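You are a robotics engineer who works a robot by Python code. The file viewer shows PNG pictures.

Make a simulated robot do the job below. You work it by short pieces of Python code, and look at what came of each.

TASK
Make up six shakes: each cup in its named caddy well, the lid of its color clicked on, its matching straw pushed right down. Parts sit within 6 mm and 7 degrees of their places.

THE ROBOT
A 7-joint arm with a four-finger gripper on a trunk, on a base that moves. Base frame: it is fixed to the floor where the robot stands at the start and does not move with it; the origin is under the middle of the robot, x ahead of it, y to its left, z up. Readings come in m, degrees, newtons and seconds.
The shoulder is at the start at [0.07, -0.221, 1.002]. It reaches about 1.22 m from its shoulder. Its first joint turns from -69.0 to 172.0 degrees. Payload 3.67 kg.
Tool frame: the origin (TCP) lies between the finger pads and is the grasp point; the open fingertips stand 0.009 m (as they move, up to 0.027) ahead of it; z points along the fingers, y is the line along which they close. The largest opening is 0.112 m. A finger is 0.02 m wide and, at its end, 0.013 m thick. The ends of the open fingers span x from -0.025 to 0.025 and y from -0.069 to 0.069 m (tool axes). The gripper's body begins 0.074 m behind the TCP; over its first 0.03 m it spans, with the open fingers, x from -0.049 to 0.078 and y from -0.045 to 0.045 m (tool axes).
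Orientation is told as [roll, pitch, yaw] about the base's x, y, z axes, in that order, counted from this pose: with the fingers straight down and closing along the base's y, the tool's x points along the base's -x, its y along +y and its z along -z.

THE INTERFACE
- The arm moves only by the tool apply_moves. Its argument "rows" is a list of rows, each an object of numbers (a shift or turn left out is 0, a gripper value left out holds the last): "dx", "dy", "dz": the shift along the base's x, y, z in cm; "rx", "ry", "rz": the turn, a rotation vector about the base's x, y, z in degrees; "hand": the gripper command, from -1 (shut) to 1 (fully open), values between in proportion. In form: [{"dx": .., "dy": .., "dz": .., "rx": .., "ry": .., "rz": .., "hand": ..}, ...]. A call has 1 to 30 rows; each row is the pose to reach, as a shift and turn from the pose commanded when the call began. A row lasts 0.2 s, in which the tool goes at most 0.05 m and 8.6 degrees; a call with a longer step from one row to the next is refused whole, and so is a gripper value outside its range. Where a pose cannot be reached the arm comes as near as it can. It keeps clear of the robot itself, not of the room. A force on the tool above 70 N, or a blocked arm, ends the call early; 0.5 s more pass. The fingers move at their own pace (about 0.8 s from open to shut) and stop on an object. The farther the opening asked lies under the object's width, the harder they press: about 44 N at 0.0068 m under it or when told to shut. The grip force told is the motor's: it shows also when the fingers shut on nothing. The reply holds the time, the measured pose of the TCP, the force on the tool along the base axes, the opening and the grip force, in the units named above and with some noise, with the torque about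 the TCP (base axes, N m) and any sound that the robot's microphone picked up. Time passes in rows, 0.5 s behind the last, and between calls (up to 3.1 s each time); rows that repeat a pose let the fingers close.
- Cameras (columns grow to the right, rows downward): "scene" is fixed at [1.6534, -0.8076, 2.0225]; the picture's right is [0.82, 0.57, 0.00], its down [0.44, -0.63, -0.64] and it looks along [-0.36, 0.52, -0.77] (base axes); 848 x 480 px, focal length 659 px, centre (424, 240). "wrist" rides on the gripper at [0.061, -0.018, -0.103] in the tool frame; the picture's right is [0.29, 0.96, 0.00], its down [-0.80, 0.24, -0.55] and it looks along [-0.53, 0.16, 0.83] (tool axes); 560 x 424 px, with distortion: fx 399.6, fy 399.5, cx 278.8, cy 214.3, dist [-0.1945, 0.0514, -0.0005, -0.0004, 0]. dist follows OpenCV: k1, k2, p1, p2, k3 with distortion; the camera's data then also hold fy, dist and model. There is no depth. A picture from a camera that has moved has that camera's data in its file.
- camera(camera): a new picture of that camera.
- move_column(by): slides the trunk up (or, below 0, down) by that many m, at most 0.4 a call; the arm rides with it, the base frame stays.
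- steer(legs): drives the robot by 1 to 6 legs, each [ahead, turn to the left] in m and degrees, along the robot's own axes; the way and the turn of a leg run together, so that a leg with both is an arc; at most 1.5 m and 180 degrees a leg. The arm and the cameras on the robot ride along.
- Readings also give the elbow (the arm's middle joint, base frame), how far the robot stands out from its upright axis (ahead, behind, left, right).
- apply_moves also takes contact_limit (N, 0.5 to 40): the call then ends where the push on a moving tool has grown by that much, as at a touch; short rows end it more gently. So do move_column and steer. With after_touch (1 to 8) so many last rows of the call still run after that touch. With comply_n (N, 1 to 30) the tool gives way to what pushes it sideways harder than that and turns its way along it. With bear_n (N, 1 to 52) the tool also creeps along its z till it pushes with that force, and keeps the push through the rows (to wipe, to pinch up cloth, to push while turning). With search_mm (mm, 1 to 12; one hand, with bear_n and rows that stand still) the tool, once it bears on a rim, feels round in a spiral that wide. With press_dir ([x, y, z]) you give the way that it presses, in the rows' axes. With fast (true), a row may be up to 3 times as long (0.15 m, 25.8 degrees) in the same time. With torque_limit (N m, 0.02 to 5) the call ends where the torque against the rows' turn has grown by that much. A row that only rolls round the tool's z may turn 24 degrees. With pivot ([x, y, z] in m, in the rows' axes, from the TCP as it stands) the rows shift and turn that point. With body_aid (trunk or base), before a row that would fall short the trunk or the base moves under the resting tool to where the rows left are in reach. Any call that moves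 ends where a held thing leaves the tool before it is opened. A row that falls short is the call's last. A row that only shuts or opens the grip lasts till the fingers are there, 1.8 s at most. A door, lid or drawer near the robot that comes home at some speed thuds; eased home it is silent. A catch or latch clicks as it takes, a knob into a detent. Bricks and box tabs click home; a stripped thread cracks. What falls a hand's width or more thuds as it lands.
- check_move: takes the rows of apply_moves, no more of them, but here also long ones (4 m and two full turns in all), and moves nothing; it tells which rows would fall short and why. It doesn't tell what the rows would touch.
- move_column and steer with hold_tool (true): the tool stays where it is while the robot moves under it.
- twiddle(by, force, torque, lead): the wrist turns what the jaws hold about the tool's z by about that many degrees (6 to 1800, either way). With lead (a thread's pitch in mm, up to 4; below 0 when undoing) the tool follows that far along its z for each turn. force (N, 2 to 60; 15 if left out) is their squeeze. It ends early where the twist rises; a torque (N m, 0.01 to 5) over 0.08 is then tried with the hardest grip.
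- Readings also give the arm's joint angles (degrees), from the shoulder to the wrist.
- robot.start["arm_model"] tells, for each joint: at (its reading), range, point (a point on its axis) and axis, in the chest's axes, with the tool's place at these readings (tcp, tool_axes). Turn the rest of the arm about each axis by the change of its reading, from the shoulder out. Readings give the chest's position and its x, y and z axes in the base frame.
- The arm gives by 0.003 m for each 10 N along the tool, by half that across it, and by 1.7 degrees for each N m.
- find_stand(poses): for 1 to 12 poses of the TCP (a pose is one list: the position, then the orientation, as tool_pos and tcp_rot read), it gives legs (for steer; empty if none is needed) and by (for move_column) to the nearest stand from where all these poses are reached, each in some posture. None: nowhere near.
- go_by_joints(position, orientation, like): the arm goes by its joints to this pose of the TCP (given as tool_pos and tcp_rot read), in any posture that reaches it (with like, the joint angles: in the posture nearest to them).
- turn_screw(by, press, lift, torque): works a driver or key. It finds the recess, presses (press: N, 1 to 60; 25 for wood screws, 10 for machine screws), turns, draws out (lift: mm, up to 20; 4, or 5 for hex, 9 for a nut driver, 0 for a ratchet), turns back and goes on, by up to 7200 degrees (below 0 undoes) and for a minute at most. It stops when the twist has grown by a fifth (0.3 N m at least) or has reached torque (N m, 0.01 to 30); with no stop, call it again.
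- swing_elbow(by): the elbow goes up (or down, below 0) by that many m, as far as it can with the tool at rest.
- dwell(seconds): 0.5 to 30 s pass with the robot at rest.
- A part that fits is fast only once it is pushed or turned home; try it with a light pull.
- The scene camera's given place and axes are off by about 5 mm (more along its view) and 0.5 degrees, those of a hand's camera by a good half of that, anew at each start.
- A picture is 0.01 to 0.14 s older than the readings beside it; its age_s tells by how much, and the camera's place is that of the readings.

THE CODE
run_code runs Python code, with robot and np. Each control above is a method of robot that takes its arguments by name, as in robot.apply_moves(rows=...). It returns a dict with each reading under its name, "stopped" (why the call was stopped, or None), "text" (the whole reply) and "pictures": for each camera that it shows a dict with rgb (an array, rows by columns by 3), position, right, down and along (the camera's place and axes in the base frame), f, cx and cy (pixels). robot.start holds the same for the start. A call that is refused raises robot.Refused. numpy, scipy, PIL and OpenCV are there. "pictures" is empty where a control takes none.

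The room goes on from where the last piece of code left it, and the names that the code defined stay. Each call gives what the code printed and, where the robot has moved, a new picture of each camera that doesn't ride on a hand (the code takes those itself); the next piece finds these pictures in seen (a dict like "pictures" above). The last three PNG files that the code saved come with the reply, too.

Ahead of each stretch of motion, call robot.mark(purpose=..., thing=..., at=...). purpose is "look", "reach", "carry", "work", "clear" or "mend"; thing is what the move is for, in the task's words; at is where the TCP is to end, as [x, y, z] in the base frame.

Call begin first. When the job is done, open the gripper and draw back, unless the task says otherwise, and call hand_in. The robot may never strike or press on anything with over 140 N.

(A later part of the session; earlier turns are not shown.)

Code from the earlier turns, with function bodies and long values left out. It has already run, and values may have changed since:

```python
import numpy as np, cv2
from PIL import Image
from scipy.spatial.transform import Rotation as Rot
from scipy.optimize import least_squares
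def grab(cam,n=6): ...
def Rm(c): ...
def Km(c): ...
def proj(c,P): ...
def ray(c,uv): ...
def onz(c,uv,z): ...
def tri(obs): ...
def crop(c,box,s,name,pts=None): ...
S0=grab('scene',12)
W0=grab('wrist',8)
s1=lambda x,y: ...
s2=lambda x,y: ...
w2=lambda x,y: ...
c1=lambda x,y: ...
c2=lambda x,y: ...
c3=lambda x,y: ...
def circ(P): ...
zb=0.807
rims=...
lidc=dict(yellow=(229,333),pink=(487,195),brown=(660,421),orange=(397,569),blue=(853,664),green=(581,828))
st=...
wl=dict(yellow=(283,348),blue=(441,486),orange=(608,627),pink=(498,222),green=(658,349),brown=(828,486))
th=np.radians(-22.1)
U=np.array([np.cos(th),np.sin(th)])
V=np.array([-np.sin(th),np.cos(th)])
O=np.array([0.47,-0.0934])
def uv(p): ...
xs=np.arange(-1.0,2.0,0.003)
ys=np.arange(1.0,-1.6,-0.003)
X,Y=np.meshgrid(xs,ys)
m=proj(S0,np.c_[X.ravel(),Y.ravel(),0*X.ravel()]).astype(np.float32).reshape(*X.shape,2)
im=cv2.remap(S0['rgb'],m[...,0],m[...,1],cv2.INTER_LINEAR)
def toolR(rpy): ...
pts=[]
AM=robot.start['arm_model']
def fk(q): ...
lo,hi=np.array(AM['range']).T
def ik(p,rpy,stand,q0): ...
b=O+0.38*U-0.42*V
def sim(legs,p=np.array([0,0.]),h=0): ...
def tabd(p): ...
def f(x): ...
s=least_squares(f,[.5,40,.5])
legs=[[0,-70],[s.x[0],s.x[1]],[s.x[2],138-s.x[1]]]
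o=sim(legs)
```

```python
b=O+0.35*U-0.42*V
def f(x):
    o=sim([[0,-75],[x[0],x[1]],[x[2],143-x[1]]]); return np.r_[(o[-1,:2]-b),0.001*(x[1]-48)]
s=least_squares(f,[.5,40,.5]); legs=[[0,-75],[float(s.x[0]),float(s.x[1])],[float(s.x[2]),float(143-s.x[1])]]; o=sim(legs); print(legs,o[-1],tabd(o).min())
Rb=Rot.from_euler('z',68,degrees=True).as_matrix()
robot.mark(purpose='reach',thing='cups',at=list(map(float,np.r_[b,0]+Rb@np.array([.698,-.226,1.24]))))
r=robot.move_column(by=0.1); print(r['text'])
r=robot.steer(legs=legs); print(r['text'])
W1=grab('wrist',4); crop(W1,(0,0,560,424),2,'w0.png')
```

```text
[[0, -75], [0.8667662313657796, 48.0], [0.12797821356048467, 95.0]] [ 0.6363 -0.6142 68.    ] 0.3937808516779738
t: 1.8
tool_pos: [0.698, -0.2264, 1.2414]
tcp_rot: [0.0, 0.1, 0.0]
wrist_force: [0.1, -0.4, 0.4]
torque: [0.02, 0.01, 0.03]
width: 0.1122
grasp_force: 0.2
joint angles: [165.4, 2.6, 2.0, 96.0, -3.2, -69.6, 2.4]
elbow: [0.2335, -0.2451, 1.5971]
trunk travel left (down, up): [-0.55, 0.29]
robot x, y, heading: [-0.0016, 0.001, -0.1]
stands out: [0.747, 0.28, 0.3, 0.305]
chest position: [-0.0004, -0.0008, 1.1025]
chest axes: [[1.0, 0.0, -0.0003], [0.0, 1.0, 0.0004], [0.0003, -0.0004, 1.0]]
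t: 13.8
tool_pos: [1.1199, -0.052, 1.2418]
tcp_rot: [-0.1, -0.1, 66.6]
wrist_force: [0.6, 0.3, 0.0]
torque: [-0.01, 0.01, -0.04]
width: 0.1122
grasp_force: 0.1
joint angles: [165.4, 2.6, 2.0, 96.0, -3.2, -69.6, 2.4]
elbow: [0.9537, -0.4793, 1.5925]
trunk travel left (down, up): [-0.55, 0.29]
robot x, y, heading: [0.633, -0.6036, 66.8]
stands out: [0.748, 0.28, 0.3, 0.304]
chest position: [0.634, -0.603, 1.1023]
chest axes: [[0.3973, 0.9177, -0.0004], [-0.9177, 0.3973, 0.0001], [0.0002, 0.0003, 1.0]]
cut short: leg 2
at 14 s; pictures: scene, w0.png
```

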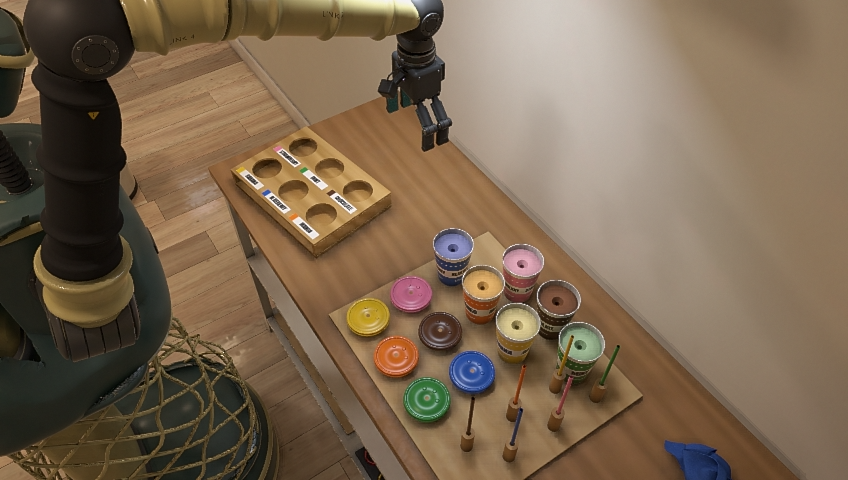

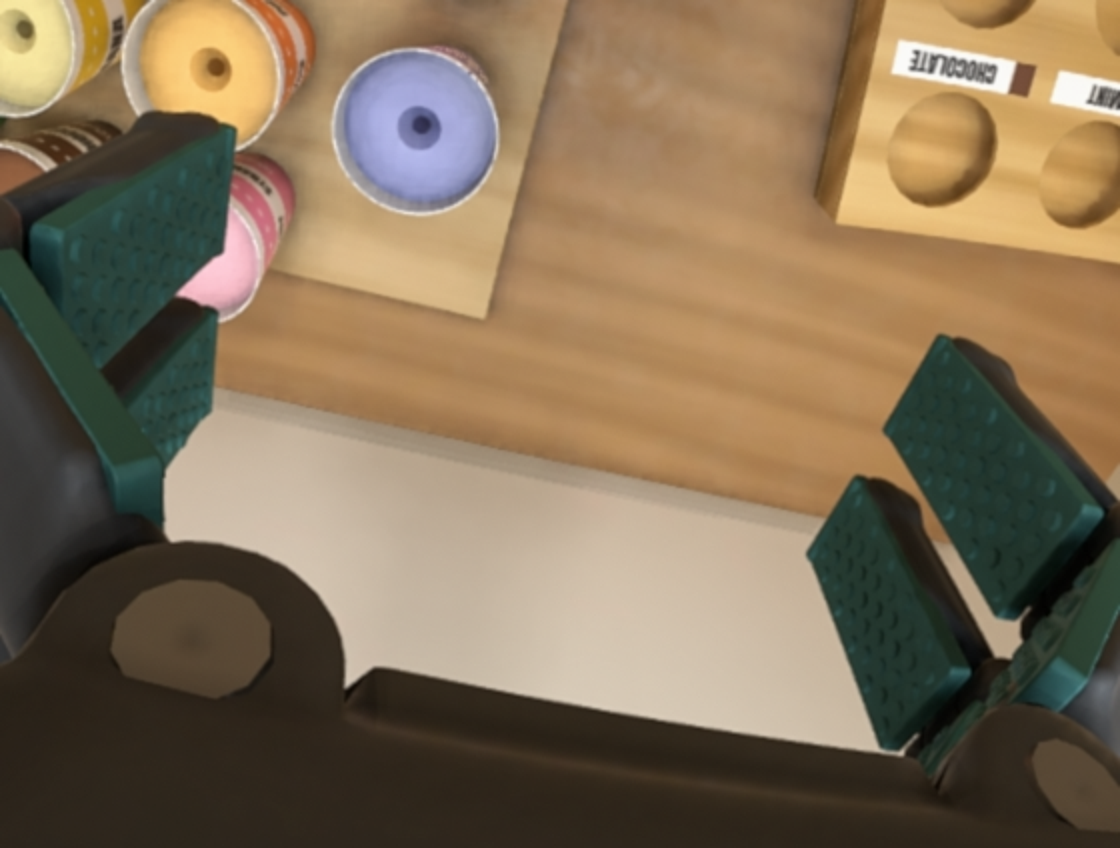

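```python
print(r['stopped'])
from scipy.spatial.transform import Slerp
F=np.diag([-1,1,-1.])
def state(n=5):
    rs=[robot.camera(camera='wrist') for _ in range(n)]
    p=np.mean([x['tool_pos'] for x in rs],0); R=Rot.from_matrix([toolR(x['tcp_rot']) for x in rs]).mean().as_matrix()
    return rs,p,R
def rpy(R): return Rot.from_matrix(R@F).as_euler('xyz',degrees=True)
VIEWS={}
def look(name=None,n=8):
    rs,p,R=state(n); ps=[x['pictures']['wrist'] for x in rs]
    c=dict(ps[-1]); c['rgb']=np.mean([q['rgb'].astype(float) for q in ps],0).round().astype(np.uint8)
    for k in ('position','right','down','along'): c[k]=np.mean([q[k] for q in ps],0)
    c['tp']=p;c['tR']=R;c['width']=np.mean([x['width'] for x in rs]); c['force']=np.mean([x['wrist_force'] for x in rs],0)
    if name: VIEWS[name]=c
    return c
W1=look('w1',12)
print(W1['tp'],rpy(W1['tR']),W1['tR'].T@(W1['position']-W1['tp']),Rm(W1)@W1['tR'])
print(np.std([robot.camera(camera='wrist')['tool_pos'] for _ in range(10)],0))
H=lambda w:float(np.clip(w/0.112*2-1,-1,1))
def mkrows(p0,R0,wps,ori=None,hand=None,w0=None,v=0.22,a=0.5,blend=0.06,ospan=(0,1),hspan=(0,1),vend=None):
    P=[np.array(p0,float)]+[np.array(w,float) for w in wps]; pts=[P[0]]
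    for i in range(1,len(P)-1):
        d1=P[i]-P[i-1];d2=P[i+1]-P[i]; l1=np.linalg.norm(d1);l2=np.linalg.norm(d2)
        bl=blend[i-1] if np.ndim(blend) else blend
        A=P[i]-d1/l1*min(bl,l1*(1 if i==1 else .5));B=P[i]+d2/l2*min(bl,l2*(1 if i==len(P)-2 else .5))
        for t in np.linspace(0,1,20): pts.append((1-t)**2*A+2*t*(1-t)*P[i]+t*t*B)
    pts.append(P[-1]); pts=np.array(pts); s=np.r_[0,np.cumsum(np.linalg.norm(np.diff(pts,axis=0),axis=1)+1e-9)]; L=s[-1]
    R1=R0 if ori is None else (toolR(ori) if np.ndim(ori)==1 else ori)
    rv=Rot.from_matrix(R1@R0.T).as_rotvec(degrees=True)
    ta=v/a; T=L/v+ta if L>v*ta else 2*np.sqrt(L/a); ta=min(ta,T/2); n=max(1,int(np.ceil(T/0.2)))
    while True:
        t=np.arange(1,n+1)/n*T; vv=L/(T-ta)
        ss=np.where(t<ta,.5*vv/ta*t*t,np.where(t<T-ta,vv*(t-ta/2),L-.5*vv/ta*(T-t)**2)); fr=ss/L
        fo=np.clip((fr-ospan[0])/(ospan[1]-ospan[0]),0,1); fo=0.5*fo+0.5*fo*fo*(3-2*fo)
        if np.max(np.diff(np.r_[0,fo]))*np.linalg.norm(rv)<8.3: break
        n+=1
    rows=[]
    for k in range(n):
        q=np.array([np.interp(ss[k],s,pts[:,j]) for j in range(3)])-P[0]
        row=dict(zip(('dx','dy','dz','rx','ry','rz'),map(float,np.r_[q*100,rv*fo[k]])))
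        if hand is not None:
            fh=np.clip((fr[k]-hspan[0])/(hspan[1]-hspan[0]),0,1)
            if w0 is None:
                if fr[k]>=hspan[0]: row['hand']=H(hand)
            else: row['hand']=H(w0+(hand-w0)*fh)
        rows.append(row)
    return rows
def brief(r):
    drop=('elbow','trunk','robot x','stands out','chest')
    print(' | '.join(l for l in r['text'].split('\n') if not l.startswith(drop)))
def go(wps,ori=None,kw={},**k):
    _,p,R=state(6); rows=mkrows(p,R,wps,ori,**k)
    assert len(rows)<=30,len(rows)
    ck=robot.check_move(rows=rows)
    if DEBUG: print(ck['text'])
    r=robot.apply_moves(rows=rows,**kw); brief(r); return r
def mark(p,t,at): robot.mark(purpose=p,thing=t,at=[float(x) for x in at])
DEBUG=True
mark('reach','blueberry cup',[1.194,-0.030,0.915])
r=go([[1.194,-0.030,1.02]],[0,0,115])
c=look('w2'); crop(c,(0,0,560,424),2,'w0.png')
```

```text
None
Traceback (most recent call last):
  File "code7", line 18, in <module>
    W1=look('w1',12)
  File "code7", line 12, in look
    rs,p,R=state(n); ps=[x['pictures']['wrist'] for x in rs]
           ~~~~~^^^
  File "code7", line 7, in state
    p=np.mean([x['tool_pos'] for x in rs],0); R=Rot.from_matrix([toolR(x['tcp_rot']) for x in rs]).mean().as_matrix()
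               ~^^^^^^^^^^^^
KeyError: 'tool_pos'
at 14 s; pictures: none, as the robot has not moved
```

```python
x=robot.camera(camera='wrist'); print(x.keys(), x['text'])
ps=[robot.camera(camera='wrist')['pictures']['wrist'] for _ in range(8)]
for p in ps: print(p['position'],p['right'],p['along'],p['age_s'])
print(robot.check_move(rows=[dict(dz=-1)]))
```

```text
dict_keys(['stopped', 'text', 'taken', 'pictures']) taken
[ 1.1117 -0.116   1.3444] [-0.9932  0.1163  0.0024] [ 0.0626  0.5517 -0.8317] 0.033
[ 1.1117 -0.116   1.3444] [-0.9932  0.1163  0.0024] [ 0.0626  0.5517 -0.8317] 0.033
[ 1.1117 -0.116   1.3444] [-0.9932  0.1163  0.0024] [ 0.0626  0.5517 -0.8317] 0.033
[ 1.1117 -0.116   1.3444] [-0.9932  0.1163  0.0024] [ 0.0626  0.5517 -0.8317] 0.033
[ 1.1117 -0.116   1.3444] [-0.9932  0.1163  0.0024] [ 0.0626  0.5517 -0.8317] 0.033
[ 1.1117 -0.116   1.3444] [-0.9932  0.1163  0.0024] [ 0.0626  0.5517 -0.8317] 0.033
[ 1.1117 -0.116   1.3444] [-0.9932  0.1163  0.0024] [ 0.0626  0.5517 -0.8317] 0.033
[ 1.1117 -0.116   1.3444] [-0.9932  0.1163  0.0024] [ 0.0626  0.5517 -0.8317] 0.033
{'stopped': None, 'text': 'every row is in reach', 'every row is in reach': '', 'pictures': {}}
at 14 s; pictures: scene
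```

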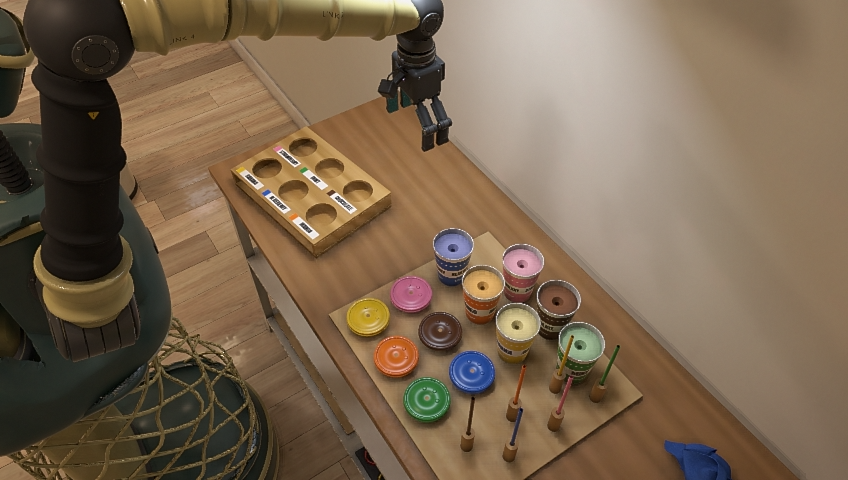

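```python
from scipy.spatial.transform import Slerp
PAIRS=[(np.array(robot.start['tool_pos']),toolR(robot.start['tcp_rot']),W0),(np.array(r['tool_pos']),toolR(r['tcp_rot']),W1)]
def upd():
    global TC_p,TC_R
    TC_R=Rot.from_matrix([R.T@Rm(c).T for p,R,c in PAIRS]).mean().as_matrix()
    TC_p=np.mean([(Rm(c).T@TC_R.T).T@(c['position']-p) for p,R,c in PAIRS],0)
upd(); print(TC_p,TC_R.T)
def tpose(c):
    R=Rm(c).T@TC_R.T; return c['position']-R@TC_p,R
def state():
    return tpose(robot.camera(camera='wrist')['pictures']['wrist'])
def rpy(R): return Rot.from_matrix(R@F).as_euler('xyz',degrees=True)
VIEWS={'w0':W0,'w1':W1}
def look(name=None,n=5):
    c=grab('wrist',n)
    if name: VIEWS[name]=c
    return c
H=lambda w:float(np.clip(w/0.112*2-1,-1,1))
def mkrows(p0,R0,wps,ori=None,hand=None,w0=None,v=0.22,a=0.5,blend=0.06,ospan=(0,1),hspan=(0,1)):
    P=[np.array(p0,float)]+[np.array(w,float) for w in wps]; pts=[P[0]]
    for i in range(1,len(P)-1):
        d1=P[i]-P[i-1];d2=P[i+1]-P[i]; l1=np.linalg.norm(d1);l2=np.linalg.norm(d2)
        bl=blend[i-1] if np.ndim(blend) else blend
        A=P[i]-d1/l1*min(bl,l1*(1 if i==1 else .5));B=P[i]+d2/l2*min(bl,l2*(1 if i==len(P)-2 else .5))
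        for t in np.linspace(0,1,20): pts.append((1-t)**2*A+2*t*(1-t)*P[i]+t*t*B)
    pts.append(P[-1]); pts=np.array(pts); s=np.r_[0,np.cumsum(np.linalg.norm(np.diff(pts,axis=0),axis=1)+1e-9)]; L=s[-1]
    R1=R0 if ori is None else (toolR(ori) if np.ndim(ori)==1 else ori)
    rv=Rot.from_matrix(R1@R0.T).as_rotvec(degrees=True)
    ta=v/a; T=L/v+ta if L>v*ta else 2*np.sqrt(L/a); ta=min(ta,T/2); n=max(1,int(np.ceil(T/0.2)))
    while True:
        t=np.arange(1,n+1)/n*T; vv=L/(T-ta)
        ss=np.where(t<ta,.5*vv/ta*t*t,np.where(t<T-ta,vv*(t-ta/2),L-.5*vv/ta*(T-t)**2)); fr=ss/L
        fo=np.clip((fr-ospan[0])/(ospan[1]-ospan[0]),0,1); fo=0.6*fo+0.4*fo*fo*(3-2*fo)
        if np.max(np.diff(np.r_[0,fo]))*np.linalg.norm(rv)<8.3: break
        n+=1
    rows=[]
    for k in range(n):
        q=np.array([np.interp(ss[k],s,pts[:,j]) for j in range(3)])-P[0]
        row=dict(zip(('dx','dy','dz','rx','ry','rz'),map(float,np.r_[q*100,rv*fo[k]])))
        if hand is not None and fr[k]>=hspan[0]:
            fh=np.clip((fr[k]-hspan[0])/(hspan[1]-hspan[0]),0,1)
            row['hand']=H(hand if w0 is None else w0+(hand-w0)*fh)
        rows.append(row)
    return rows
def brief(r):
    drop=('elbow','trunk','robot x','stands out','chest')
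    print(' | '.join(l for l in r['text'].split('\n') if not l.startswith(drop)))
def am(rows,**kw):
    global LAST
    r=robot.apply_moves(rows=rows,**kw); brief(r); LAST=r
    c=robot.camera(camera='wrist')['pictures']['wrist']; c.pop('rgb')
    PAIRS.append((np.array(r['tool_pos']),toolR(r['tcp_rot']),c)); upd()
    return r
def go(wps,ori=None,kw={},**k):
    p,R=state(); rows=mkrows(p,R,wps,ori,**k)
    assert len(rows)<=30,len(rows)
    ck=robot.check_move(rows=rows)['text']
    assert ck.startswith('every row is in reach'),ck
    return am(rows,**kw)
def mark(p,t,at): robot.mark(purpose=p,thing=t,at=[float(x) for x in at])
mark('reach','blueberry cup',[1.194,-0.030,0.915])
r=go([[1.194,-0.030,1.02]],[0,0,115])
print(r['pictures'].keys())
c=look('w2'); crop(c,(0,0,560,424),2,'w0.png'); p,R=tpose(c); print(p,rpy(R))
```

```text
[ 0.0623 -0.0178 -0.1031] [[ 0.288   0.9576 -0.0024]
 [-0.7969  0.2383 -0.5551]
 [-0.531   0.1618  0.8318]]
t: 16.3 | tool_pos: [1.1918, -0.0318, 1.0195] | tcp_rot: [0.1, -0.1, 115.1] | wrist_force: [0.5, -0.1, -0.8] | torque: [0.02, 0.0, 0.0] | width: 0.1122 | grasp_force: 0.1 | joint angles: [149.3, 16.1, 7.6, 101.1, -22.8, -51.3, -35.4] | joints allow a turn about the tool's z of: [150.0, -160.0]
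dict_keys([])
[ 1.1916 -0.0305  1.0194] [  0.0287  -0.0424 115.1293]
at 16 s; pictures: scene, w0.png
```

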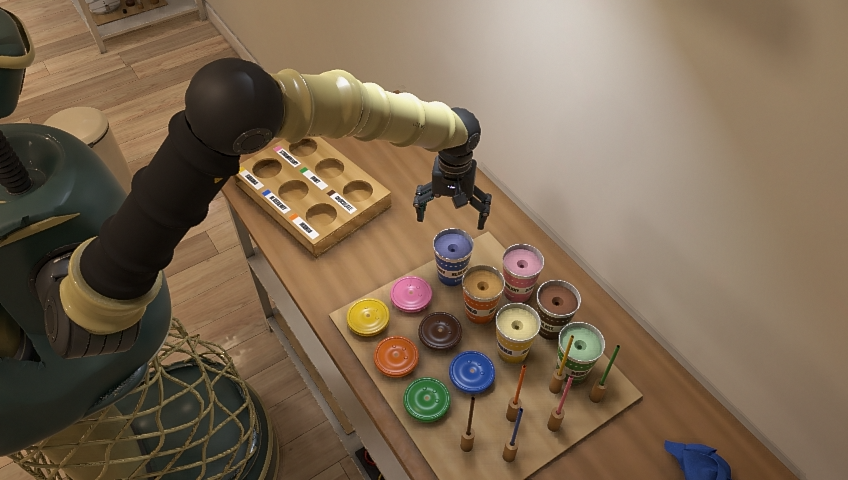

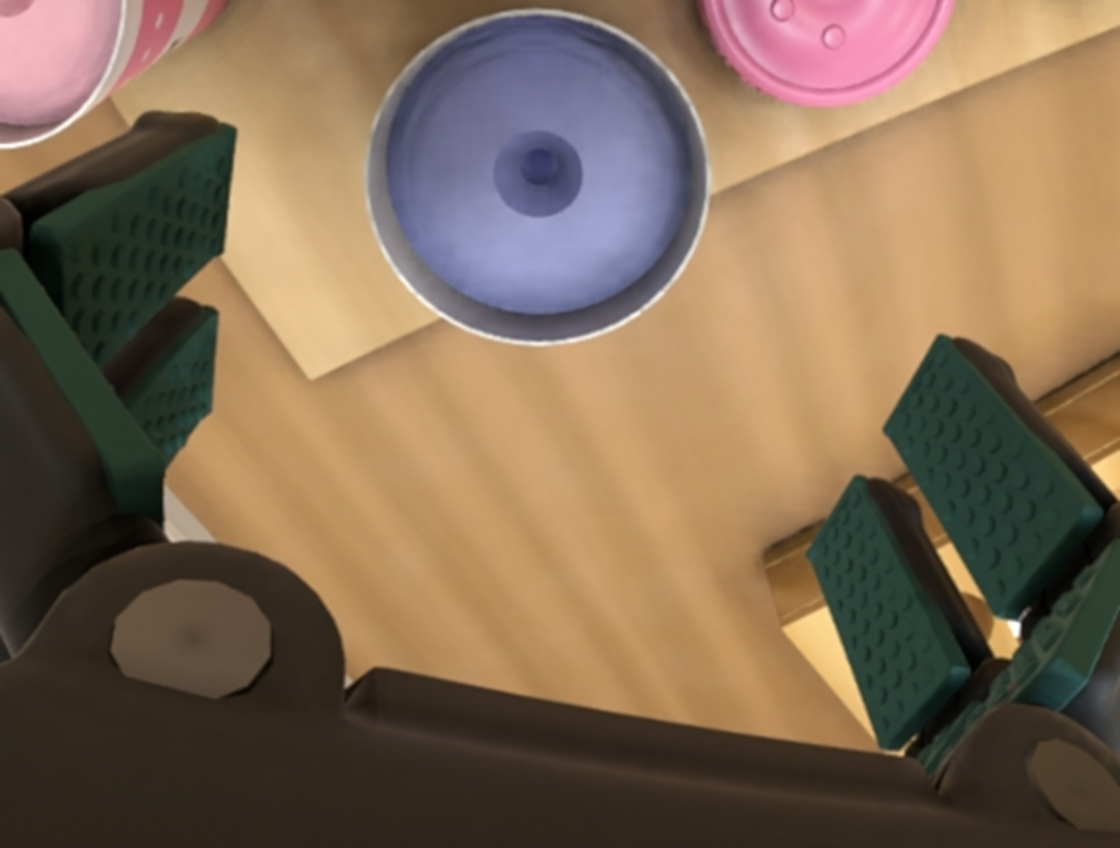

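```python
from scipy.ndimage import map_coordinates, gaussian_filter1d
VIEWS['s0']=S0
COL=['blue','orange','pink','yellow','brown','green']
# gripper mask (open) in wrist picture, in 2x coordinates
GM=np.zeros((424,560),np.uint8)
for poly in ([(0,190),(125,125),(145,103),(245,115),(235,262),(205,290),(228,305),(222,420),(175,475),(172,535),(260,548),(340,610),(352,672),(375,660),(880,740),(800,555),(855,468),(890,475),(878,430),(938,328),(1000,340),(1120,490),(1120,848),(0,848)],):
    cv2.fillPoly(GM,[np.array(poly)//2],1)
def circpts(C,r,n=90,R=np.eye(3)):
    t=np.arange(n)/n*2*np.pi; return np.array(C)+r*np.c_[np.cos(t),np.sin(t),0*t]@R.T
def edges(c,C,r,w=4,n=90,mode='any',mask=None,thr=6,R=np.eye(3),cam=None):
    cam=cam or c
    p=proj(cam,circpts(C,r,n,R)); t=np.roll(p,-1,0)-np.roll(p,1,0); nn=np.c_[t[:,1],-t[:,0]]; nn/=np.linalg.norm(nn,axis=1,keepdims=True)
    nn*=np.sign(((p-p.mean(0))*nn).sum())
    s=np.arange(-w-1,w+1.01,.25); out=[]; im=c['rgb'].astype(float); h,wd=im.shape[:2]
    for q,d in zip(p,nn):
        xy=q+s[:,None]*d
        if xy.min()<1 or xy[:,0].max()>wd-2 or xy[:,1].max()>h-2: continue
        if mask is not None and mask[xy[:,1].round().astype(int),xy[:,0].round().astype(int)].any(): continue
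        pr=np.stack([map_coordinates(im[...,k],[xy[:,1],xy[:,0]],order=1) for k in range(3)],1)
        g=gaussian_filter1d(pr,2.5,axis=0,order=1)*4
        if mode=='any': m=np.linalg.norm(g,axis=1)
        elif mode=='white': m=-gaussian_filter1d(pr.min(1),2.5,order=1)*4
        elif mode=='up': m=g.mean(1)
        elif mode=='down': m=-g.mean(1)
        else: m=gaussian_filter1d(mode(pr),2.5,order=1)*4
        i=4+np.argmax(m[4:-4])
        if m[i]<thr or i in (4,len(s)-5): continue
        den=m[i-1]-2*m[i]+m[i+1]; off=0.5*(m[i-1]-m[i+1])/den if den<0 else 0
        out.append(q+(s[i]+off*.25)*d)
    return np.array(out).reshape(-1,2)
CAL=dict(w=np.zeros(6),s=np.zeros(6))
def cal(c,x=None):
    wr='dist' in c
    if x is None: x=CAL['w' if wr else 's']
    R=Rm(c); d=dict(c); d['position']=c['position']+R.T@x[:3]; R2=Rot.from_rotvec(x[3:]).as_matrix()@R
    d['right'],d['down'],d['along']=R2; return d
def cres(c,e,C,r):
    P=onz(c,e,C[2]); d=P[:,:2]-C[:2]; n=np.linalg.norm(d,axis=1); Q=P.copy(); Q[:,:2]=C[:2]+d/n[:,None]*r
    T=Q+np.c_[-d[:,1],d[:,0],0*n]/n[:,None]*1e-4; a=proj(c,Q); t=proj(c,T)-a; t/=np.linalg.norm(t,axis=1,keepdims=True)
    return (e-a)[:,0]*t[:,1]-(e-a)[:,1]*t[:,0]
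def fitc(c,C,r,mode='any',ws=(7,3,2),mask=None,free_r=True,thr=6,n=90):
    C=np.array(C,float); k=cal(c)
    for w in ws:
        e=edges(c,C,r,w,n=n,mode=mode,mask=mask,cam=k,thr=thr)
        if len(e)<8: return C,r,e,9
        s=least_squares(lambda x:cres(k,e,np.r_[x[:2],C[2]],x[2] if free_r else r),np.r_[C[:2],r],loss='cauchy',f_scale=.4,x_scale=.001)
        C[:2]=s.x[:2]; r=s.x[2] if free_r else r
    ok=np.abs(s.fun)<0.8
    return C,r,e[ok],np.std(s.fun[ok])
CUP=dict(blue=[1.1938,-0.0304,.92],orange=[1.3,-0.0809,.92],pink=[1.3402,0.0159,.92],yellow=[1.4062,-0.1238,.92],brown=[1.4457,-0.0278,.92],green=[1.5292,-0.0943,.92])
WELL={n:onz(S0,s1(*p),0.859)[0] for n,p in wl.items()}
LID={n:onz(S0,c2(*p),0.83)[0] for n,p in lidc.items()}
EO=[]; sh={k:[] for k in VIEWS}
def addc(v,key,C,r,**k):
    c=VIEWS[v]; C,r,e,sd=fitc(c,C,r,mask=GM if 'dist' in c else None,**k); print(v,key,C,round(r,4),len(e),round(sd,2)); EO.append((v,key,e)); sh.setdefault(v,[]).extend(list(e))
for n in COL: addc('s0',('cup',n),CUP[n],.045,mode='white',ws=(2,1.5))
for n in COL: addc('s0',('well',n),WELL[n],.037,mode='up',ws=(2,1.5),thr=3)
for n in ('blue','orange','yellow'): addc('w1',('cup',n),CUP[n],.045,mode='white')
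addc('w2',('cup','blue'),CUP['blue'],.045,mode='white',ws=(10,4,2))
for n in ('brown','green'): addc('w1',('well',n),WELL[n],.037,mode='up',thr=3)
for n in ('blue','orange','yellow','pink'): addc('w0',('well',n),WELL[n],.037,mode='up',thr=3)
crop(W0,(280,0,560,300),3,'a.png',sh['w0']);crop(W1,(0,0,560,200),2.5,'b.png',sh['w1']);crop(S0,(230,120,620,390),3.5,'c.png',sh['s0'])
```

```text
s0 ('cup', 'blue') [ 1.1931 -0.0303  0.92  ] 0.0451 87 0.2
s0 ('cup', 'orange') [ 1.2992 -0.0799  0.92  ] 0.045 88 0.15
s0 ('cup', 'pink') [1.3388 0.0166 0.92  ] 0.0448 86 0.16
s0 ('cup', 'yellow') [ 1.4057 -0.1233  0.92  ] 0.0446 89 0.18
s0 ('cup', 'brown') [ 1.4452 -0.0271  0.92  ] 0.045 81 0.2
s0 ('cup', 'green') [ 1.5288 -0.0934  0.92  ] 0.0447 83 0.24
s0 ('well', 'blue') [ 0.7556 -0.069   0.859 ] 0.0367 82 0.18
s0 ('well', 'orange') [ 0.8628 -0.0906  0.859 ] 0.0367 75 0.15
s0 ('well', 'pink') [0.6715 0.0626 0.859 ] 0.0363 72 0.31
s0 ('well', 'yellow') [ 0.6485 -0.0476  0.859 ] 0.0362 82 0.2
s0 ('well', 'brown') [0.8855 0.0199 0.859 ] 0.0366 79 0.16
s0 ('well', 'green') [0.7782 0.0414 0.859 ] 0.0366 80 0.18
w1 ('cup', 'blue') [ 1.197  -0.0285  0.92  ] 0.0449 90 0.12
w1 ('cup', 'orange') [ 1.3031 -0.08    0.92  ] 0.0454 40 0.3
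w1 ('cup', 'yellow') [ 1.4094 -0.1264  0.92  ] 0.049 23 0.32
w2 ('cup', 'blue') [ 1.1968 -0.0295  0.92  ] 0.0451 90 0.09
w1 ('well', 'brown') [0.8834 0.0251 0.859 ] 0.0371 88 0.17
w1 ('well', 'green') [0.7741 0.0446 0.859 ] 0.0392 31 0.15
w0 ('well', 'blue') [ 0.7546 -0.0631  0.859 ] 0.0371 90 0.2
w0 ('well', 'orange') [ 0.8622 -0.0842  0.859 ] 0.037 78 0.16
w0 ('well', 'yellow') [ 0.6474 -0.0418  0.859 ] 0.037 90 0.21
w0 ('well', 'pink') [0.6715 0.0658 0.859 ] 0.0378 17 0.3
at 16 s; pictures: a.png, b.png, c.png
```

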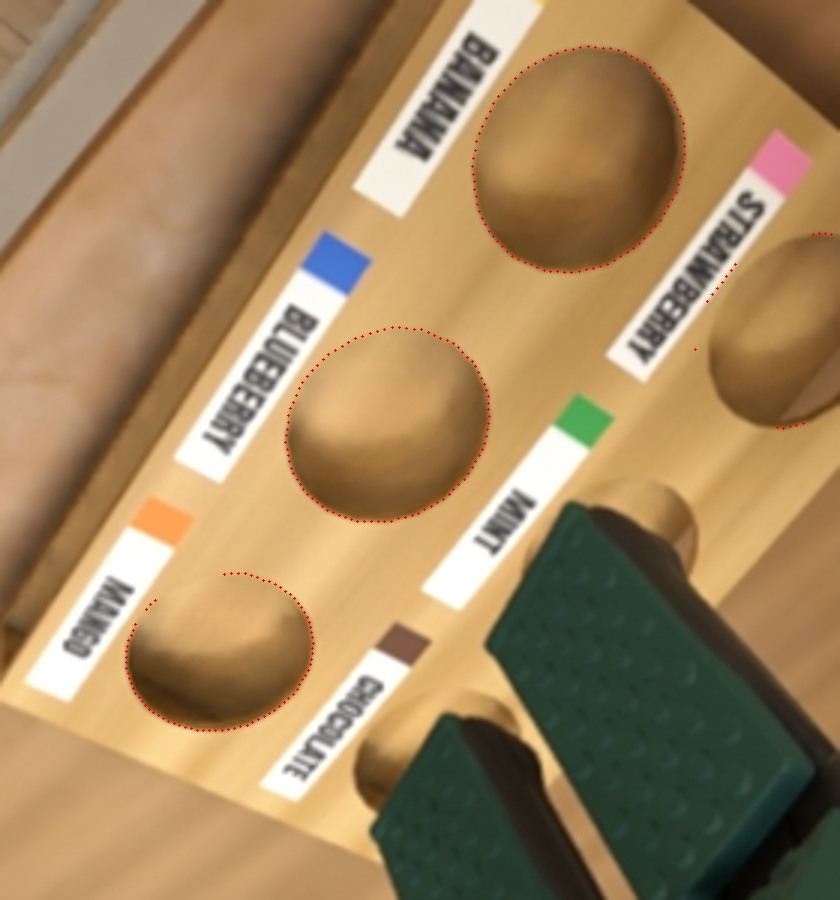

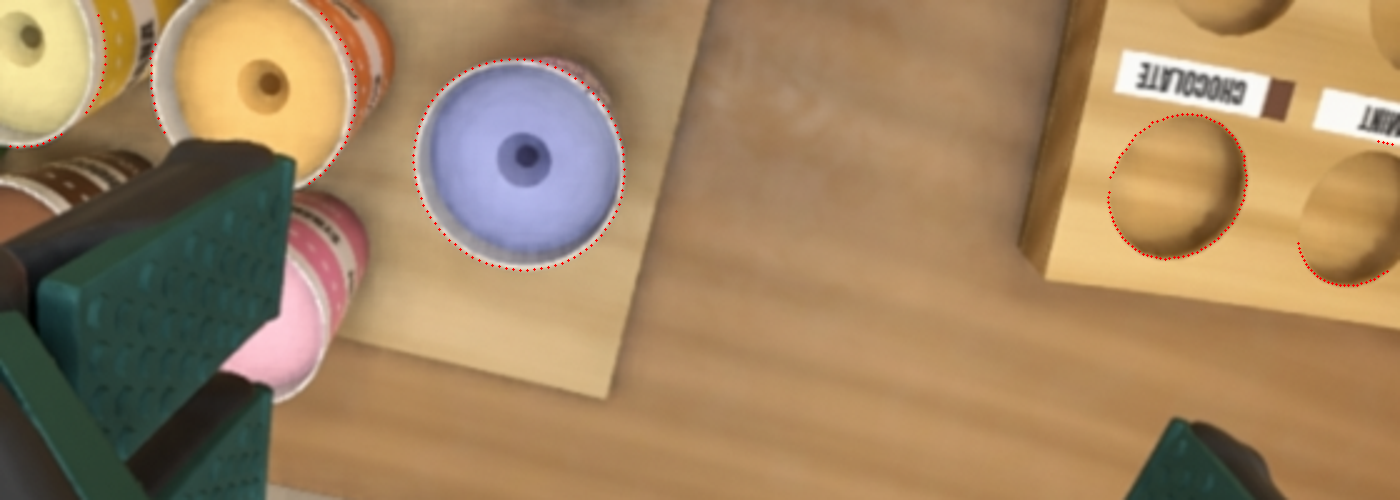

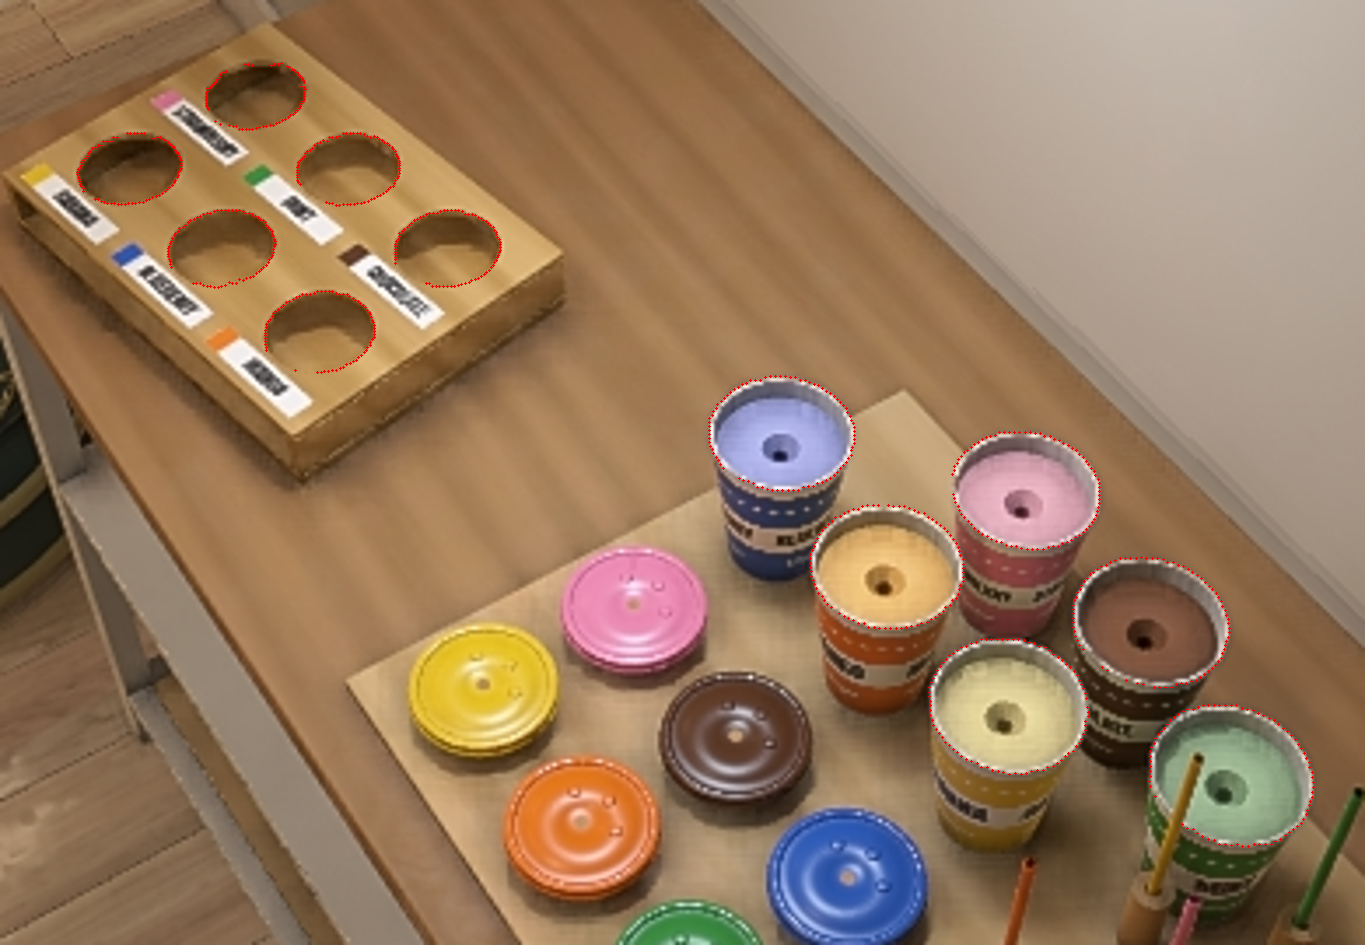

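```python
EO=[e for e in EO if not (e[0],e[1]) in [('w0',('well','pink')),('w1',('well','green')),('w1',('cup','yellow'))]]
PO=[]
for n,a,b in [('lblue',s1(277,496),w2(784,175)),('lorange',s1(441,640),w2(668,347)),('lgreen',s1(503,361),w2(949,280)),('lbrown',s1(665,496),w2(828,430)),('lpink',s1(344,232),w2(1081,107)),('cad_fr',s1(562,808),w2(556,463)),('b_fl',s2(36,416),w2(369,522))]:
    PO+=[('s0',n,a),('w0',n,b)]
PO+=[('w1','lbrown',w2(1023,80)),('w1','b_bl',w2(486,319)),('w2','b_bl',w2(310,380)),('s0','b_bl',c1(411,97)),('w1','cad_br',w2(836,224)),('w2','cad_br',w2(782,628)),('s0','cad_br',s1(1026,494))]
TIPS=[((.025,-1),w2(235,127)),((.005,-1),w2(222,253)),((-.005,-1),w2(217,310)),((-.025,-1),w2(212,412)),((.025,1),w2(943,336)),((.005,1),w2(886,430)),((-.005,1),w2(860,477)),((-.025,1),w2(808,554))]
G=dict(cup=[.92,.045],well=[.859,.037],lid=[.826,.0465])
POS={('cup',n):np.array(CUP[n][:2]) for n in COL}; POS.update({('well',n):WELL[n][:2].copy() for n in COL}); POS.update({('lid',n):LID[n][:2].copy() for n in COL})
def bundle(verbose=True):
    keys=sorted({e[1] for e in EO}); kinds=sorted({k[0] for k in keys}); pn=sorted({p[1] for p in PO}); vs=sorted({e[0] for e in EO if e[0][0]=='w'}|{e[0] for e in PO if e[0][0]=='w'})
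    P0=[tri([(cal(VIEWS[v]),u) for v,m,u in PO if m==n])[0] for n in pn]
    x0=np.r_[CAL['w'],CAL['s'],.056,.009,0,np.ravel([G[k] for k in kinds]),np.ravel([POS[k] for k in keys]),np.ravel(P0),np.zeros(6*len(vs))]
    def un(x):
        i=15; g=dict(zip(kinds,x[i:i+2*len(kinds)].reshape(-1,2))); i+=2*len(kinds)
        ps=dict(zip(keys,x[i:i+2*len(keys)].reshape(-1,2))); i+=2*len(keys)
        pp=dict(zip(pn,x[i:i+3*len(pn)].reshape(-1,3))); i+=3*len(pn)
        return g,ps,pp,dict(zip(vs,x[i:].reshape(-1,6)))
    def f(x,det=False):
        g,ps,pp,dv=un(x); cs={v:cal(VIEWS[v],x[:6]+dv[v]) for v in vs}; cs['s0']=cal(S0,x[6:12]); out=[]
        for v,k,e in EO:
            rr=cres(cs[v],e,np.r_[ps[k],g[k[0]][0]],g[k[0]][1]); out.append(rr/.3*np.sqrt(6/max(len(e),30)))
            if det: print(v,k,round(rr.mean(),2),round(rr.std(),2))
        for v,n,u in PO:
            rr=proj(cs[v],pp[n])[0]-u; out.append(rr/.5)
            if det: print(v,n,rr.round(1),pp[n])
        p,R=tpose(W0); c=cal(W0,x[:6])
        for (a,sy),u in TIPS:
            rr=proj(c,p+R@np.array([a+np.sign(a)*x[14],sy*x[12],x[13]]))[0]-u; out.append(rr/1.5)
            if det: print('tip',rr.round(1))
        out+= [x[:3]/.003,x[3:6]/.005,x[6:9]/.006,x[9:12]/.009,[(x[12]-.056)/.001,(x[13]-.009)/.001,x[14]/.001]]
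        for v in vs: out+=[dv[v][:3]/.0004,dv[v][3:]/.0008]
        return np.concatenate(out)
    s=least_squares(f,x0,x_scale=.001,loss='soft_l1'); x=s.x
    if verbose: f(x,True)
    g,ps,pp,dv=un(x); CAL['w']=x[:6];CAL['s']=x[6:12]; G.update(g); POS.update(ps)
    sd=np.sqrt(np.diag(np.linalg.inv(s.jac.T@s.jac)))
    print('CAL',CAL,'sd',sd[:12],'tips',x[12:15],g); print(ps); 
    if verbose: print(dv)
bundle()
```

```text
s0 ('cup', 'blue') -0.17 0.28
s0 ('cup', 'orange') -0.14 0.2
s0 ('cup', 'pink') -0.03 0.17
s0 ('cup', 'yellow') 0.05 0.19
s0 ('cup', 'brown') -0.14 0.21
s0 ('cup', 'green') 0.04 0.24
s0 ('well', 'blue') 0.05 0.18
s0 ('well', 'orange') 0.07 0.21
s0 ('well', 'pink') 0.14 0.3
s0 ('well', 'yellow') 0.18 0.23
s0 ('well', 'brown') 0.08 0.22
s0 ('well', 'green') 0.07 0.18
w1 ('cup', 'blue') 0.2 0.17
w1 ('cup', 'orange') -0.32 0.34
w2 ('cup', 'blue') 0.1 0.09
w1 ('well', 'brown') -0.05 0.18
w0 ('well', 'blue') -0.13 0.19
w0 ('well', 'orange') -0.02 0.16
w0 ('well', 'yellow') -0.03 0.2
s0 lblue [-0.1  0.1] [ 0.7061 -0.1087  0.8591]
w0 lblue [0. 0.] [ 0.7061 -0.1087  0.8591]
s0 lorange [-0.2  0.2] [ 0.8139 -0.1297  0.8584]
w0 lorange [0.1 0.1] [ 0.8139 -0.1297  0.8584]
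s0 lgreen [-0.1  0.2] [0.7285 0.0041 0.8573]
w0 lgreen [0.1 0. ] [0.7285 0.0041 0.8573]
s0 lbrown [ 0.1 -0. ] [ 0.8366 -0.0183  0.859 ]
w0 lbrown [ 0. -0.] [ 0.8366 -0.0183  0.859 ]
s0 lpink [-0.1  0.2] [0.6195 0.0245 0.8583]
w0 lpink [0.1 0. ] [0.6195 0.0245 0.8583]
s0 cad_fr [ 0.2 -0.2] [ 0.9081 -0.1654  0.856 ]
w0 cad_fr [-0.1 -0.1] [ 0.9081 -0.1654  0.856 ]
s0 b_fl [ 0.1 -0.1] [ 1.0334 -0.2695  0.8062]
w0 b_fl [-0.1 -0. ] [ 1.0334 -0.2695  0.8062]
w1 lbrown [ 0. -0.] [ 0.8366 -0.0183  0.859 ]
w1 b_bl [-0.4  0.3] [1.198  0.1386 0.8024]
w2 b_bl [0.7 0.1] [1.198  0.1386 0.8024]
s0 b_bl [0.6 0.1] [1.198  0.1386 0.8024]
w1 cad_br [-0.  -0.4] [0.9541 0.0689 0.8563]
w2 cad_br [-0.2  0.1] [0.9541 0.0689 0.8563]
s0 cad_br [-0.2 -0.4] [0.9541 0.0689 0.8563]
tip [ 0.4 -0.1]
tip [0.1 0.1]
tip [0.1 0.3]
tip [-1.1 -0.1]
tip [-0.2 -0.5]
tip [-0.3  0.9]
tip [-0.8 -0.5]
tip [0.4 0.5]
CAL {'w': array([-0.0022,  0.0007, -0.0001, -0.0013,  0.0002,  0.0022]), 's': array([ 0.0073,  0.0063, -0.0068, -0.0045,  0.0017, -0.    ])} sd [0.0004 0.0006 0.0016 0.0022 0.0018 0.0019 0.0043 0.0051 0.0043 0.0035 0.0029 0.0025] tips [0.057  0.0091 0.0001] {'cup': array([0.9223, 0.0449]), 'well': array([0.8574, 0.0371])}
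{('cup', 'blue'): array([ 1.1989, -0.0286]), ('cup', 'brown'): array([ 1.4513, -0.026 ]), ('cup', 'green'): array([ 1.5351, -0.0927]), ('cup', 'orange'): array([ 1.3048, -0.0793]), ('cup', 'pink'): array([1.3445, 0.018 ]), ('cup', 'yellow'): array([ 1.4119, -0.1226]), ('well', 'blue'): array([ 0.7554, -0.0647]), ('well', 'brown'): array([0.8857, 0.025 ]), ('well', 'green'): array([0.7779, 0.0468]), ('well', 'orange'): array([ 0.8634, -0.0859]), ('well', 'pink'): array([0.6698, 0.0685]), ('well', 'yellow'): array([ 0.6476, -0.0434])}
{'w0': array([ 0.    , -0.0001, -0.    , -0.0004,  0.0001, -0.0002]), 'w1': array([ 0.0001,  0.    ,  0.0008,  0.0003, -0.0001,  0.0004]), 'w2': array([ 0.0001, -0.    , -0.0009, -0.    , -0.0002, -0.0001])}
at 16 s; pictures: none, as the robot has not moved
```

```python
t=np.r_[POS['cup','blue'],0.916]
mark('reach','blueberry cup',t)
r=go([t+[0,0,0.045],t],[0,0,115],v=0.12,a=0.3,blend=0.03)
c=look('w3'); p,R=tpose(c); print(p,rpy(R))
C,rr,e,sd=fitc(c,np.r_[POS['cup','blue'],.9223],.045,mode='white',mask=GM,ws=(10,4,2)); print(C,rr,len(e),sd,R.T@(C-p))
crop(c,(0,0,560,424),2,'w0.png',e)
```

```text
t: 18.2 | tool_pos: [1.2012, -0.0283, 0.9171] | tcp_rot: [0.1, -0.1, 115.1] | wrist_force: [0.5, 0.2, 0.9] | torque: [0.0, -0.01, -0.01] | width: 0.1122 | grasp_force: 0.0 | joint angles: [141.4, 15.8, 6.3, 102.0, -24.4, -42.3, -35.0] | joints allow a turn about the tool's z of: [170.0, -160.0]
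[ 1.2003 -0.0272  0.9173] [  0.0327  -0.1273 115.1028]
[ 1.1973 -0.0264  0.9223] 0.04545693017532146 56 0.16308831861336479 [-0.0019  0.0024 -0.005 ]
at 18 s; pictures: scene, w0.png
```

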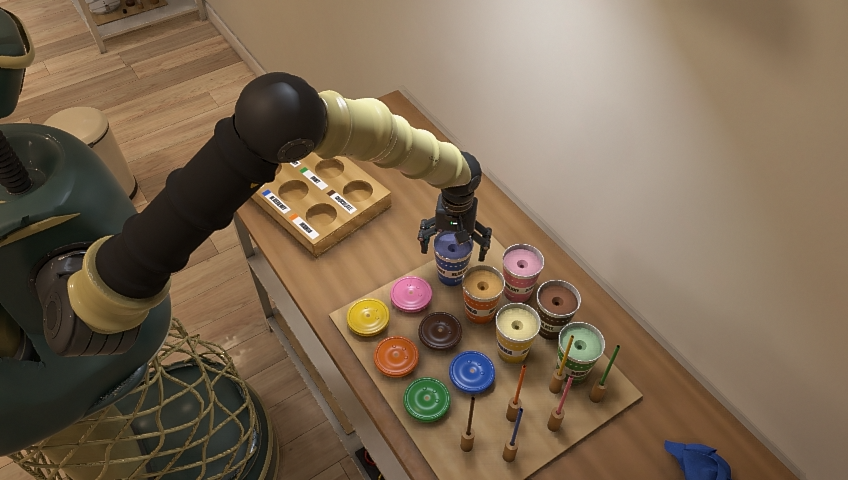

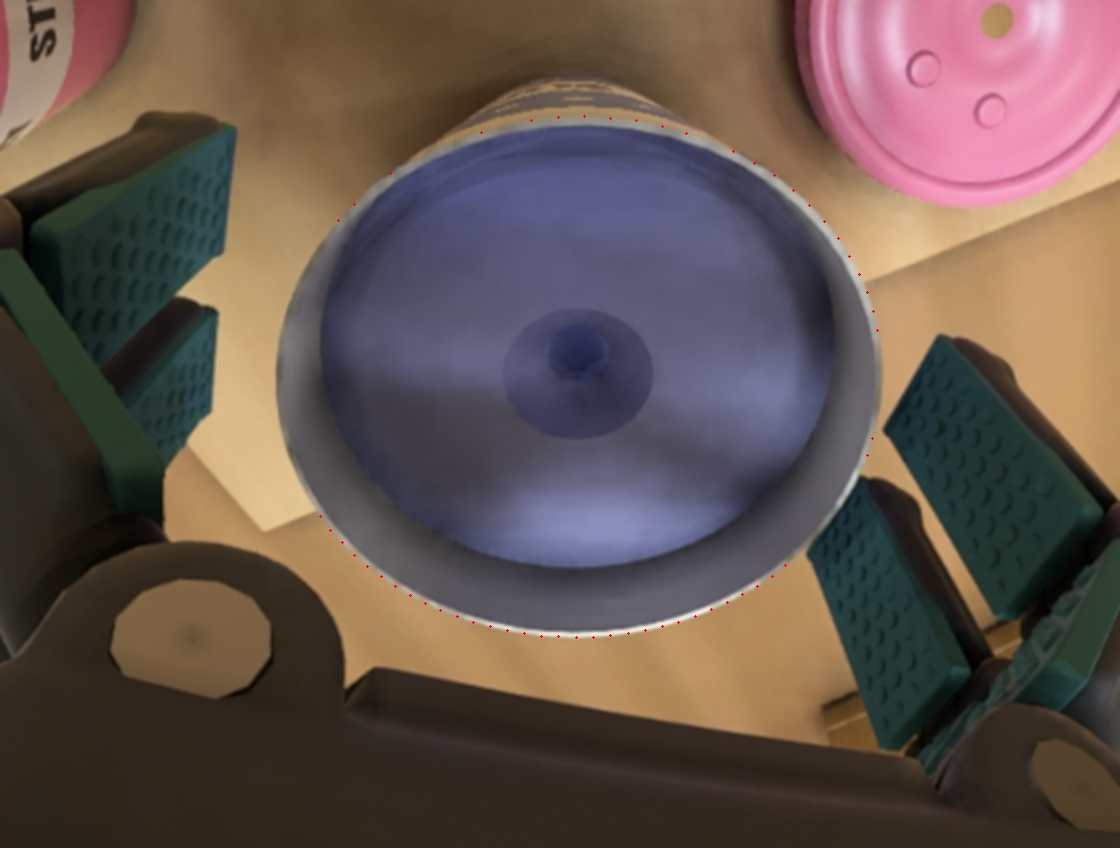

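```python
c=look('w3'); p,R=tpose(c); print(p,rpy(R),c['age_s'])
sh={}
addc('w3',('cup','blue'),np.r_[POS['cup','blue'],.9223],.045,mode='any',ws=(6,2),thr=3)
PO+=[('w3','b_bl',w2(267,530)),('w3','plid',w2(997,20)),('s0','plid',c2(487,195))]
bundle(False)
print(R.T@(np.r_[POS['cup','blue'],G['cup'][0]]-p))
crop(c,(0,0,560,424),2,'w0.png',sh['w3'])
print(tri([(cal(VIEWS[v]),u) for v,m,u in PO if m=='plid']),tri([(cal(VIEWS[v]),u) for v,m,u in PO if m=='b_bl']))
```

```text
[ 1.2003 -0.0272  0.9173] [  0.0327  -0.1273 115.1028] 0.036
w3 ('cup', 'blue') [ 1.1979 -0.0271  0.9223] 0.0449 54 0.35
CAL {'w': array([-0.0021, -0.0001, -0.0007,  0.0015, -0.    ,  0.0025]), 's': array([ 0.0077,  0.009 , -0.0058, -0.0066,  0.0018,  0.0013])} sd [0.0003 0.0006 0.0015 0.002  0.0017 0.0017 0.0042 0.0051 0.0041 0.0035 0.0028 0.0023] tips [0.0571 0.0091 0.0001] {'cup': array([0.9224, 0.0449]), 'well': array([0.8577, 0.0371])}
{('cup', 'blue'): array([ 1.1988, -0.0282]), ('cup', 'brown'): array([ 1.451 , -0.0254]), ('cup', 'green'): array([ 1.5349, -0.0921]), ('cup', 'orange'): array([ 1.3047, -0.0789]), ('cup', 'pink'): array([1.3442, 0.0186]), ('cup', 'yellow'): array([ 1.4118, -0.1221]), ('well', 'blue'): array([ 0.7555, -0.0646]), ('well', 'brown'): array([0.8856, 0.0254]), ('well', 'green'): array([0.7777, 0.047 ]), ('well', 'orange'): array([ 0.8637, -0.0857]), ('well', 'pink'): array([0.6696, 0.0687]), ('well', 'yellow'): array([ 0.6477, -0.0434])}
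[ 0.0003  0.0018 -0.0051]
(array([ 1.1591, -0.1331,  0.83  ]), [array([0.5, 0.5]), array([0.1, 0.1])]) (array([1.1976, 0.1372, 0.8056]), [array([-0.4,  0. ]), array([1. , 0.6]), array([ 0.2, -0.1]), array([ 0.2, -0.6])])
at 18 s; pictures: w0.png
```

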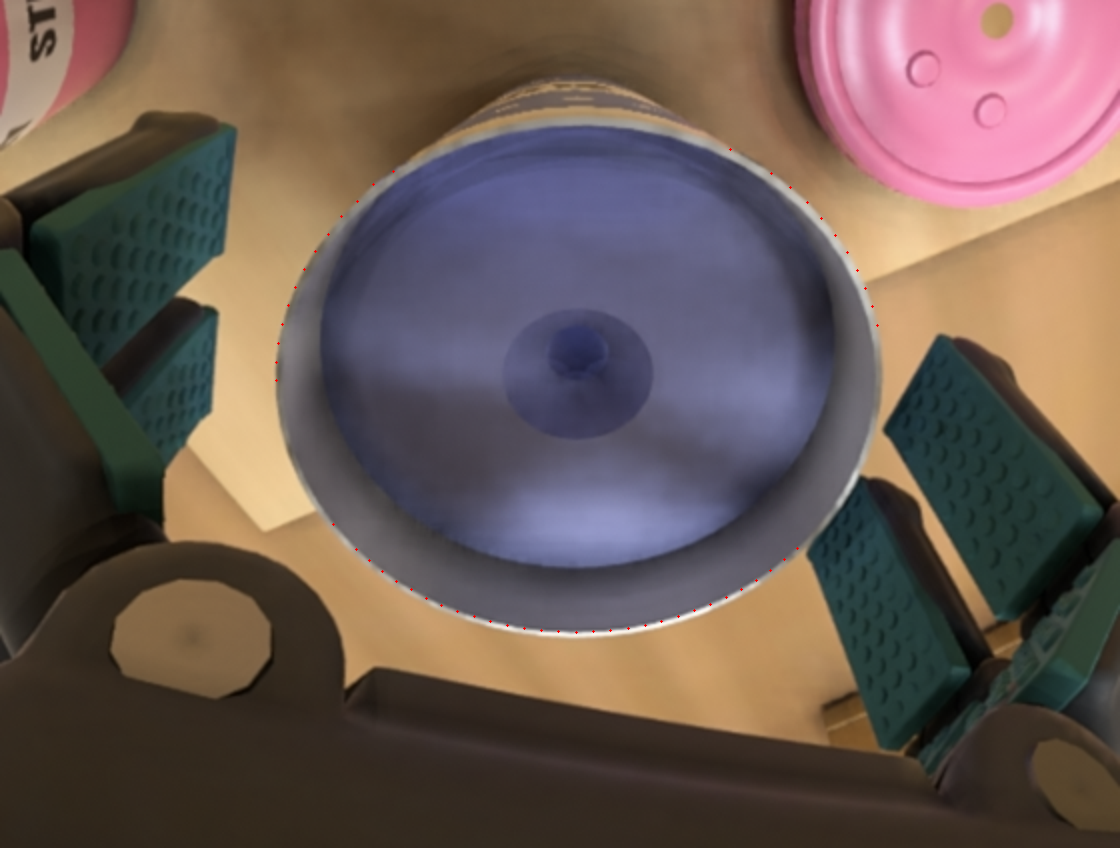

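```python
r=am([dict(dx=-.14,dy=-.1,hand=H(.095)),dict(dx=-.14,dy=-.1,hand=H(.0855)),dict(dx=-.14,dy=-.1,hand=H(.0855))])
c=look('g1'); p,R=tpose(c); print(p,rpy(R))
crop(c,(0,0,560,424),2,'w0.png')
```

```text
t: 18.9 | tool_pos: [1.2009, -0.0294, 0.9172] | tcp_rot: [0.2, -0.1, 115.1] | wrist_force: [-1.1, -0.2, -0.2] | mean force: [-0.63, -0.37, -0.11] | torque: [0.0, -0.04, 0.02] | width: 0.0854 | grasp_force: 0.5 | joint angles: [141.5, 15.8, 6.2, 102.2, -24.4, -42.2, -34.9] | joints allow a turn about the tool's z of: [170.0, -160.0]
[ 1.1995 -0.0279  0.9181] [  0.1652  -0.0439 115.0585]
at 19 s; pictures: scene, w0.png
```

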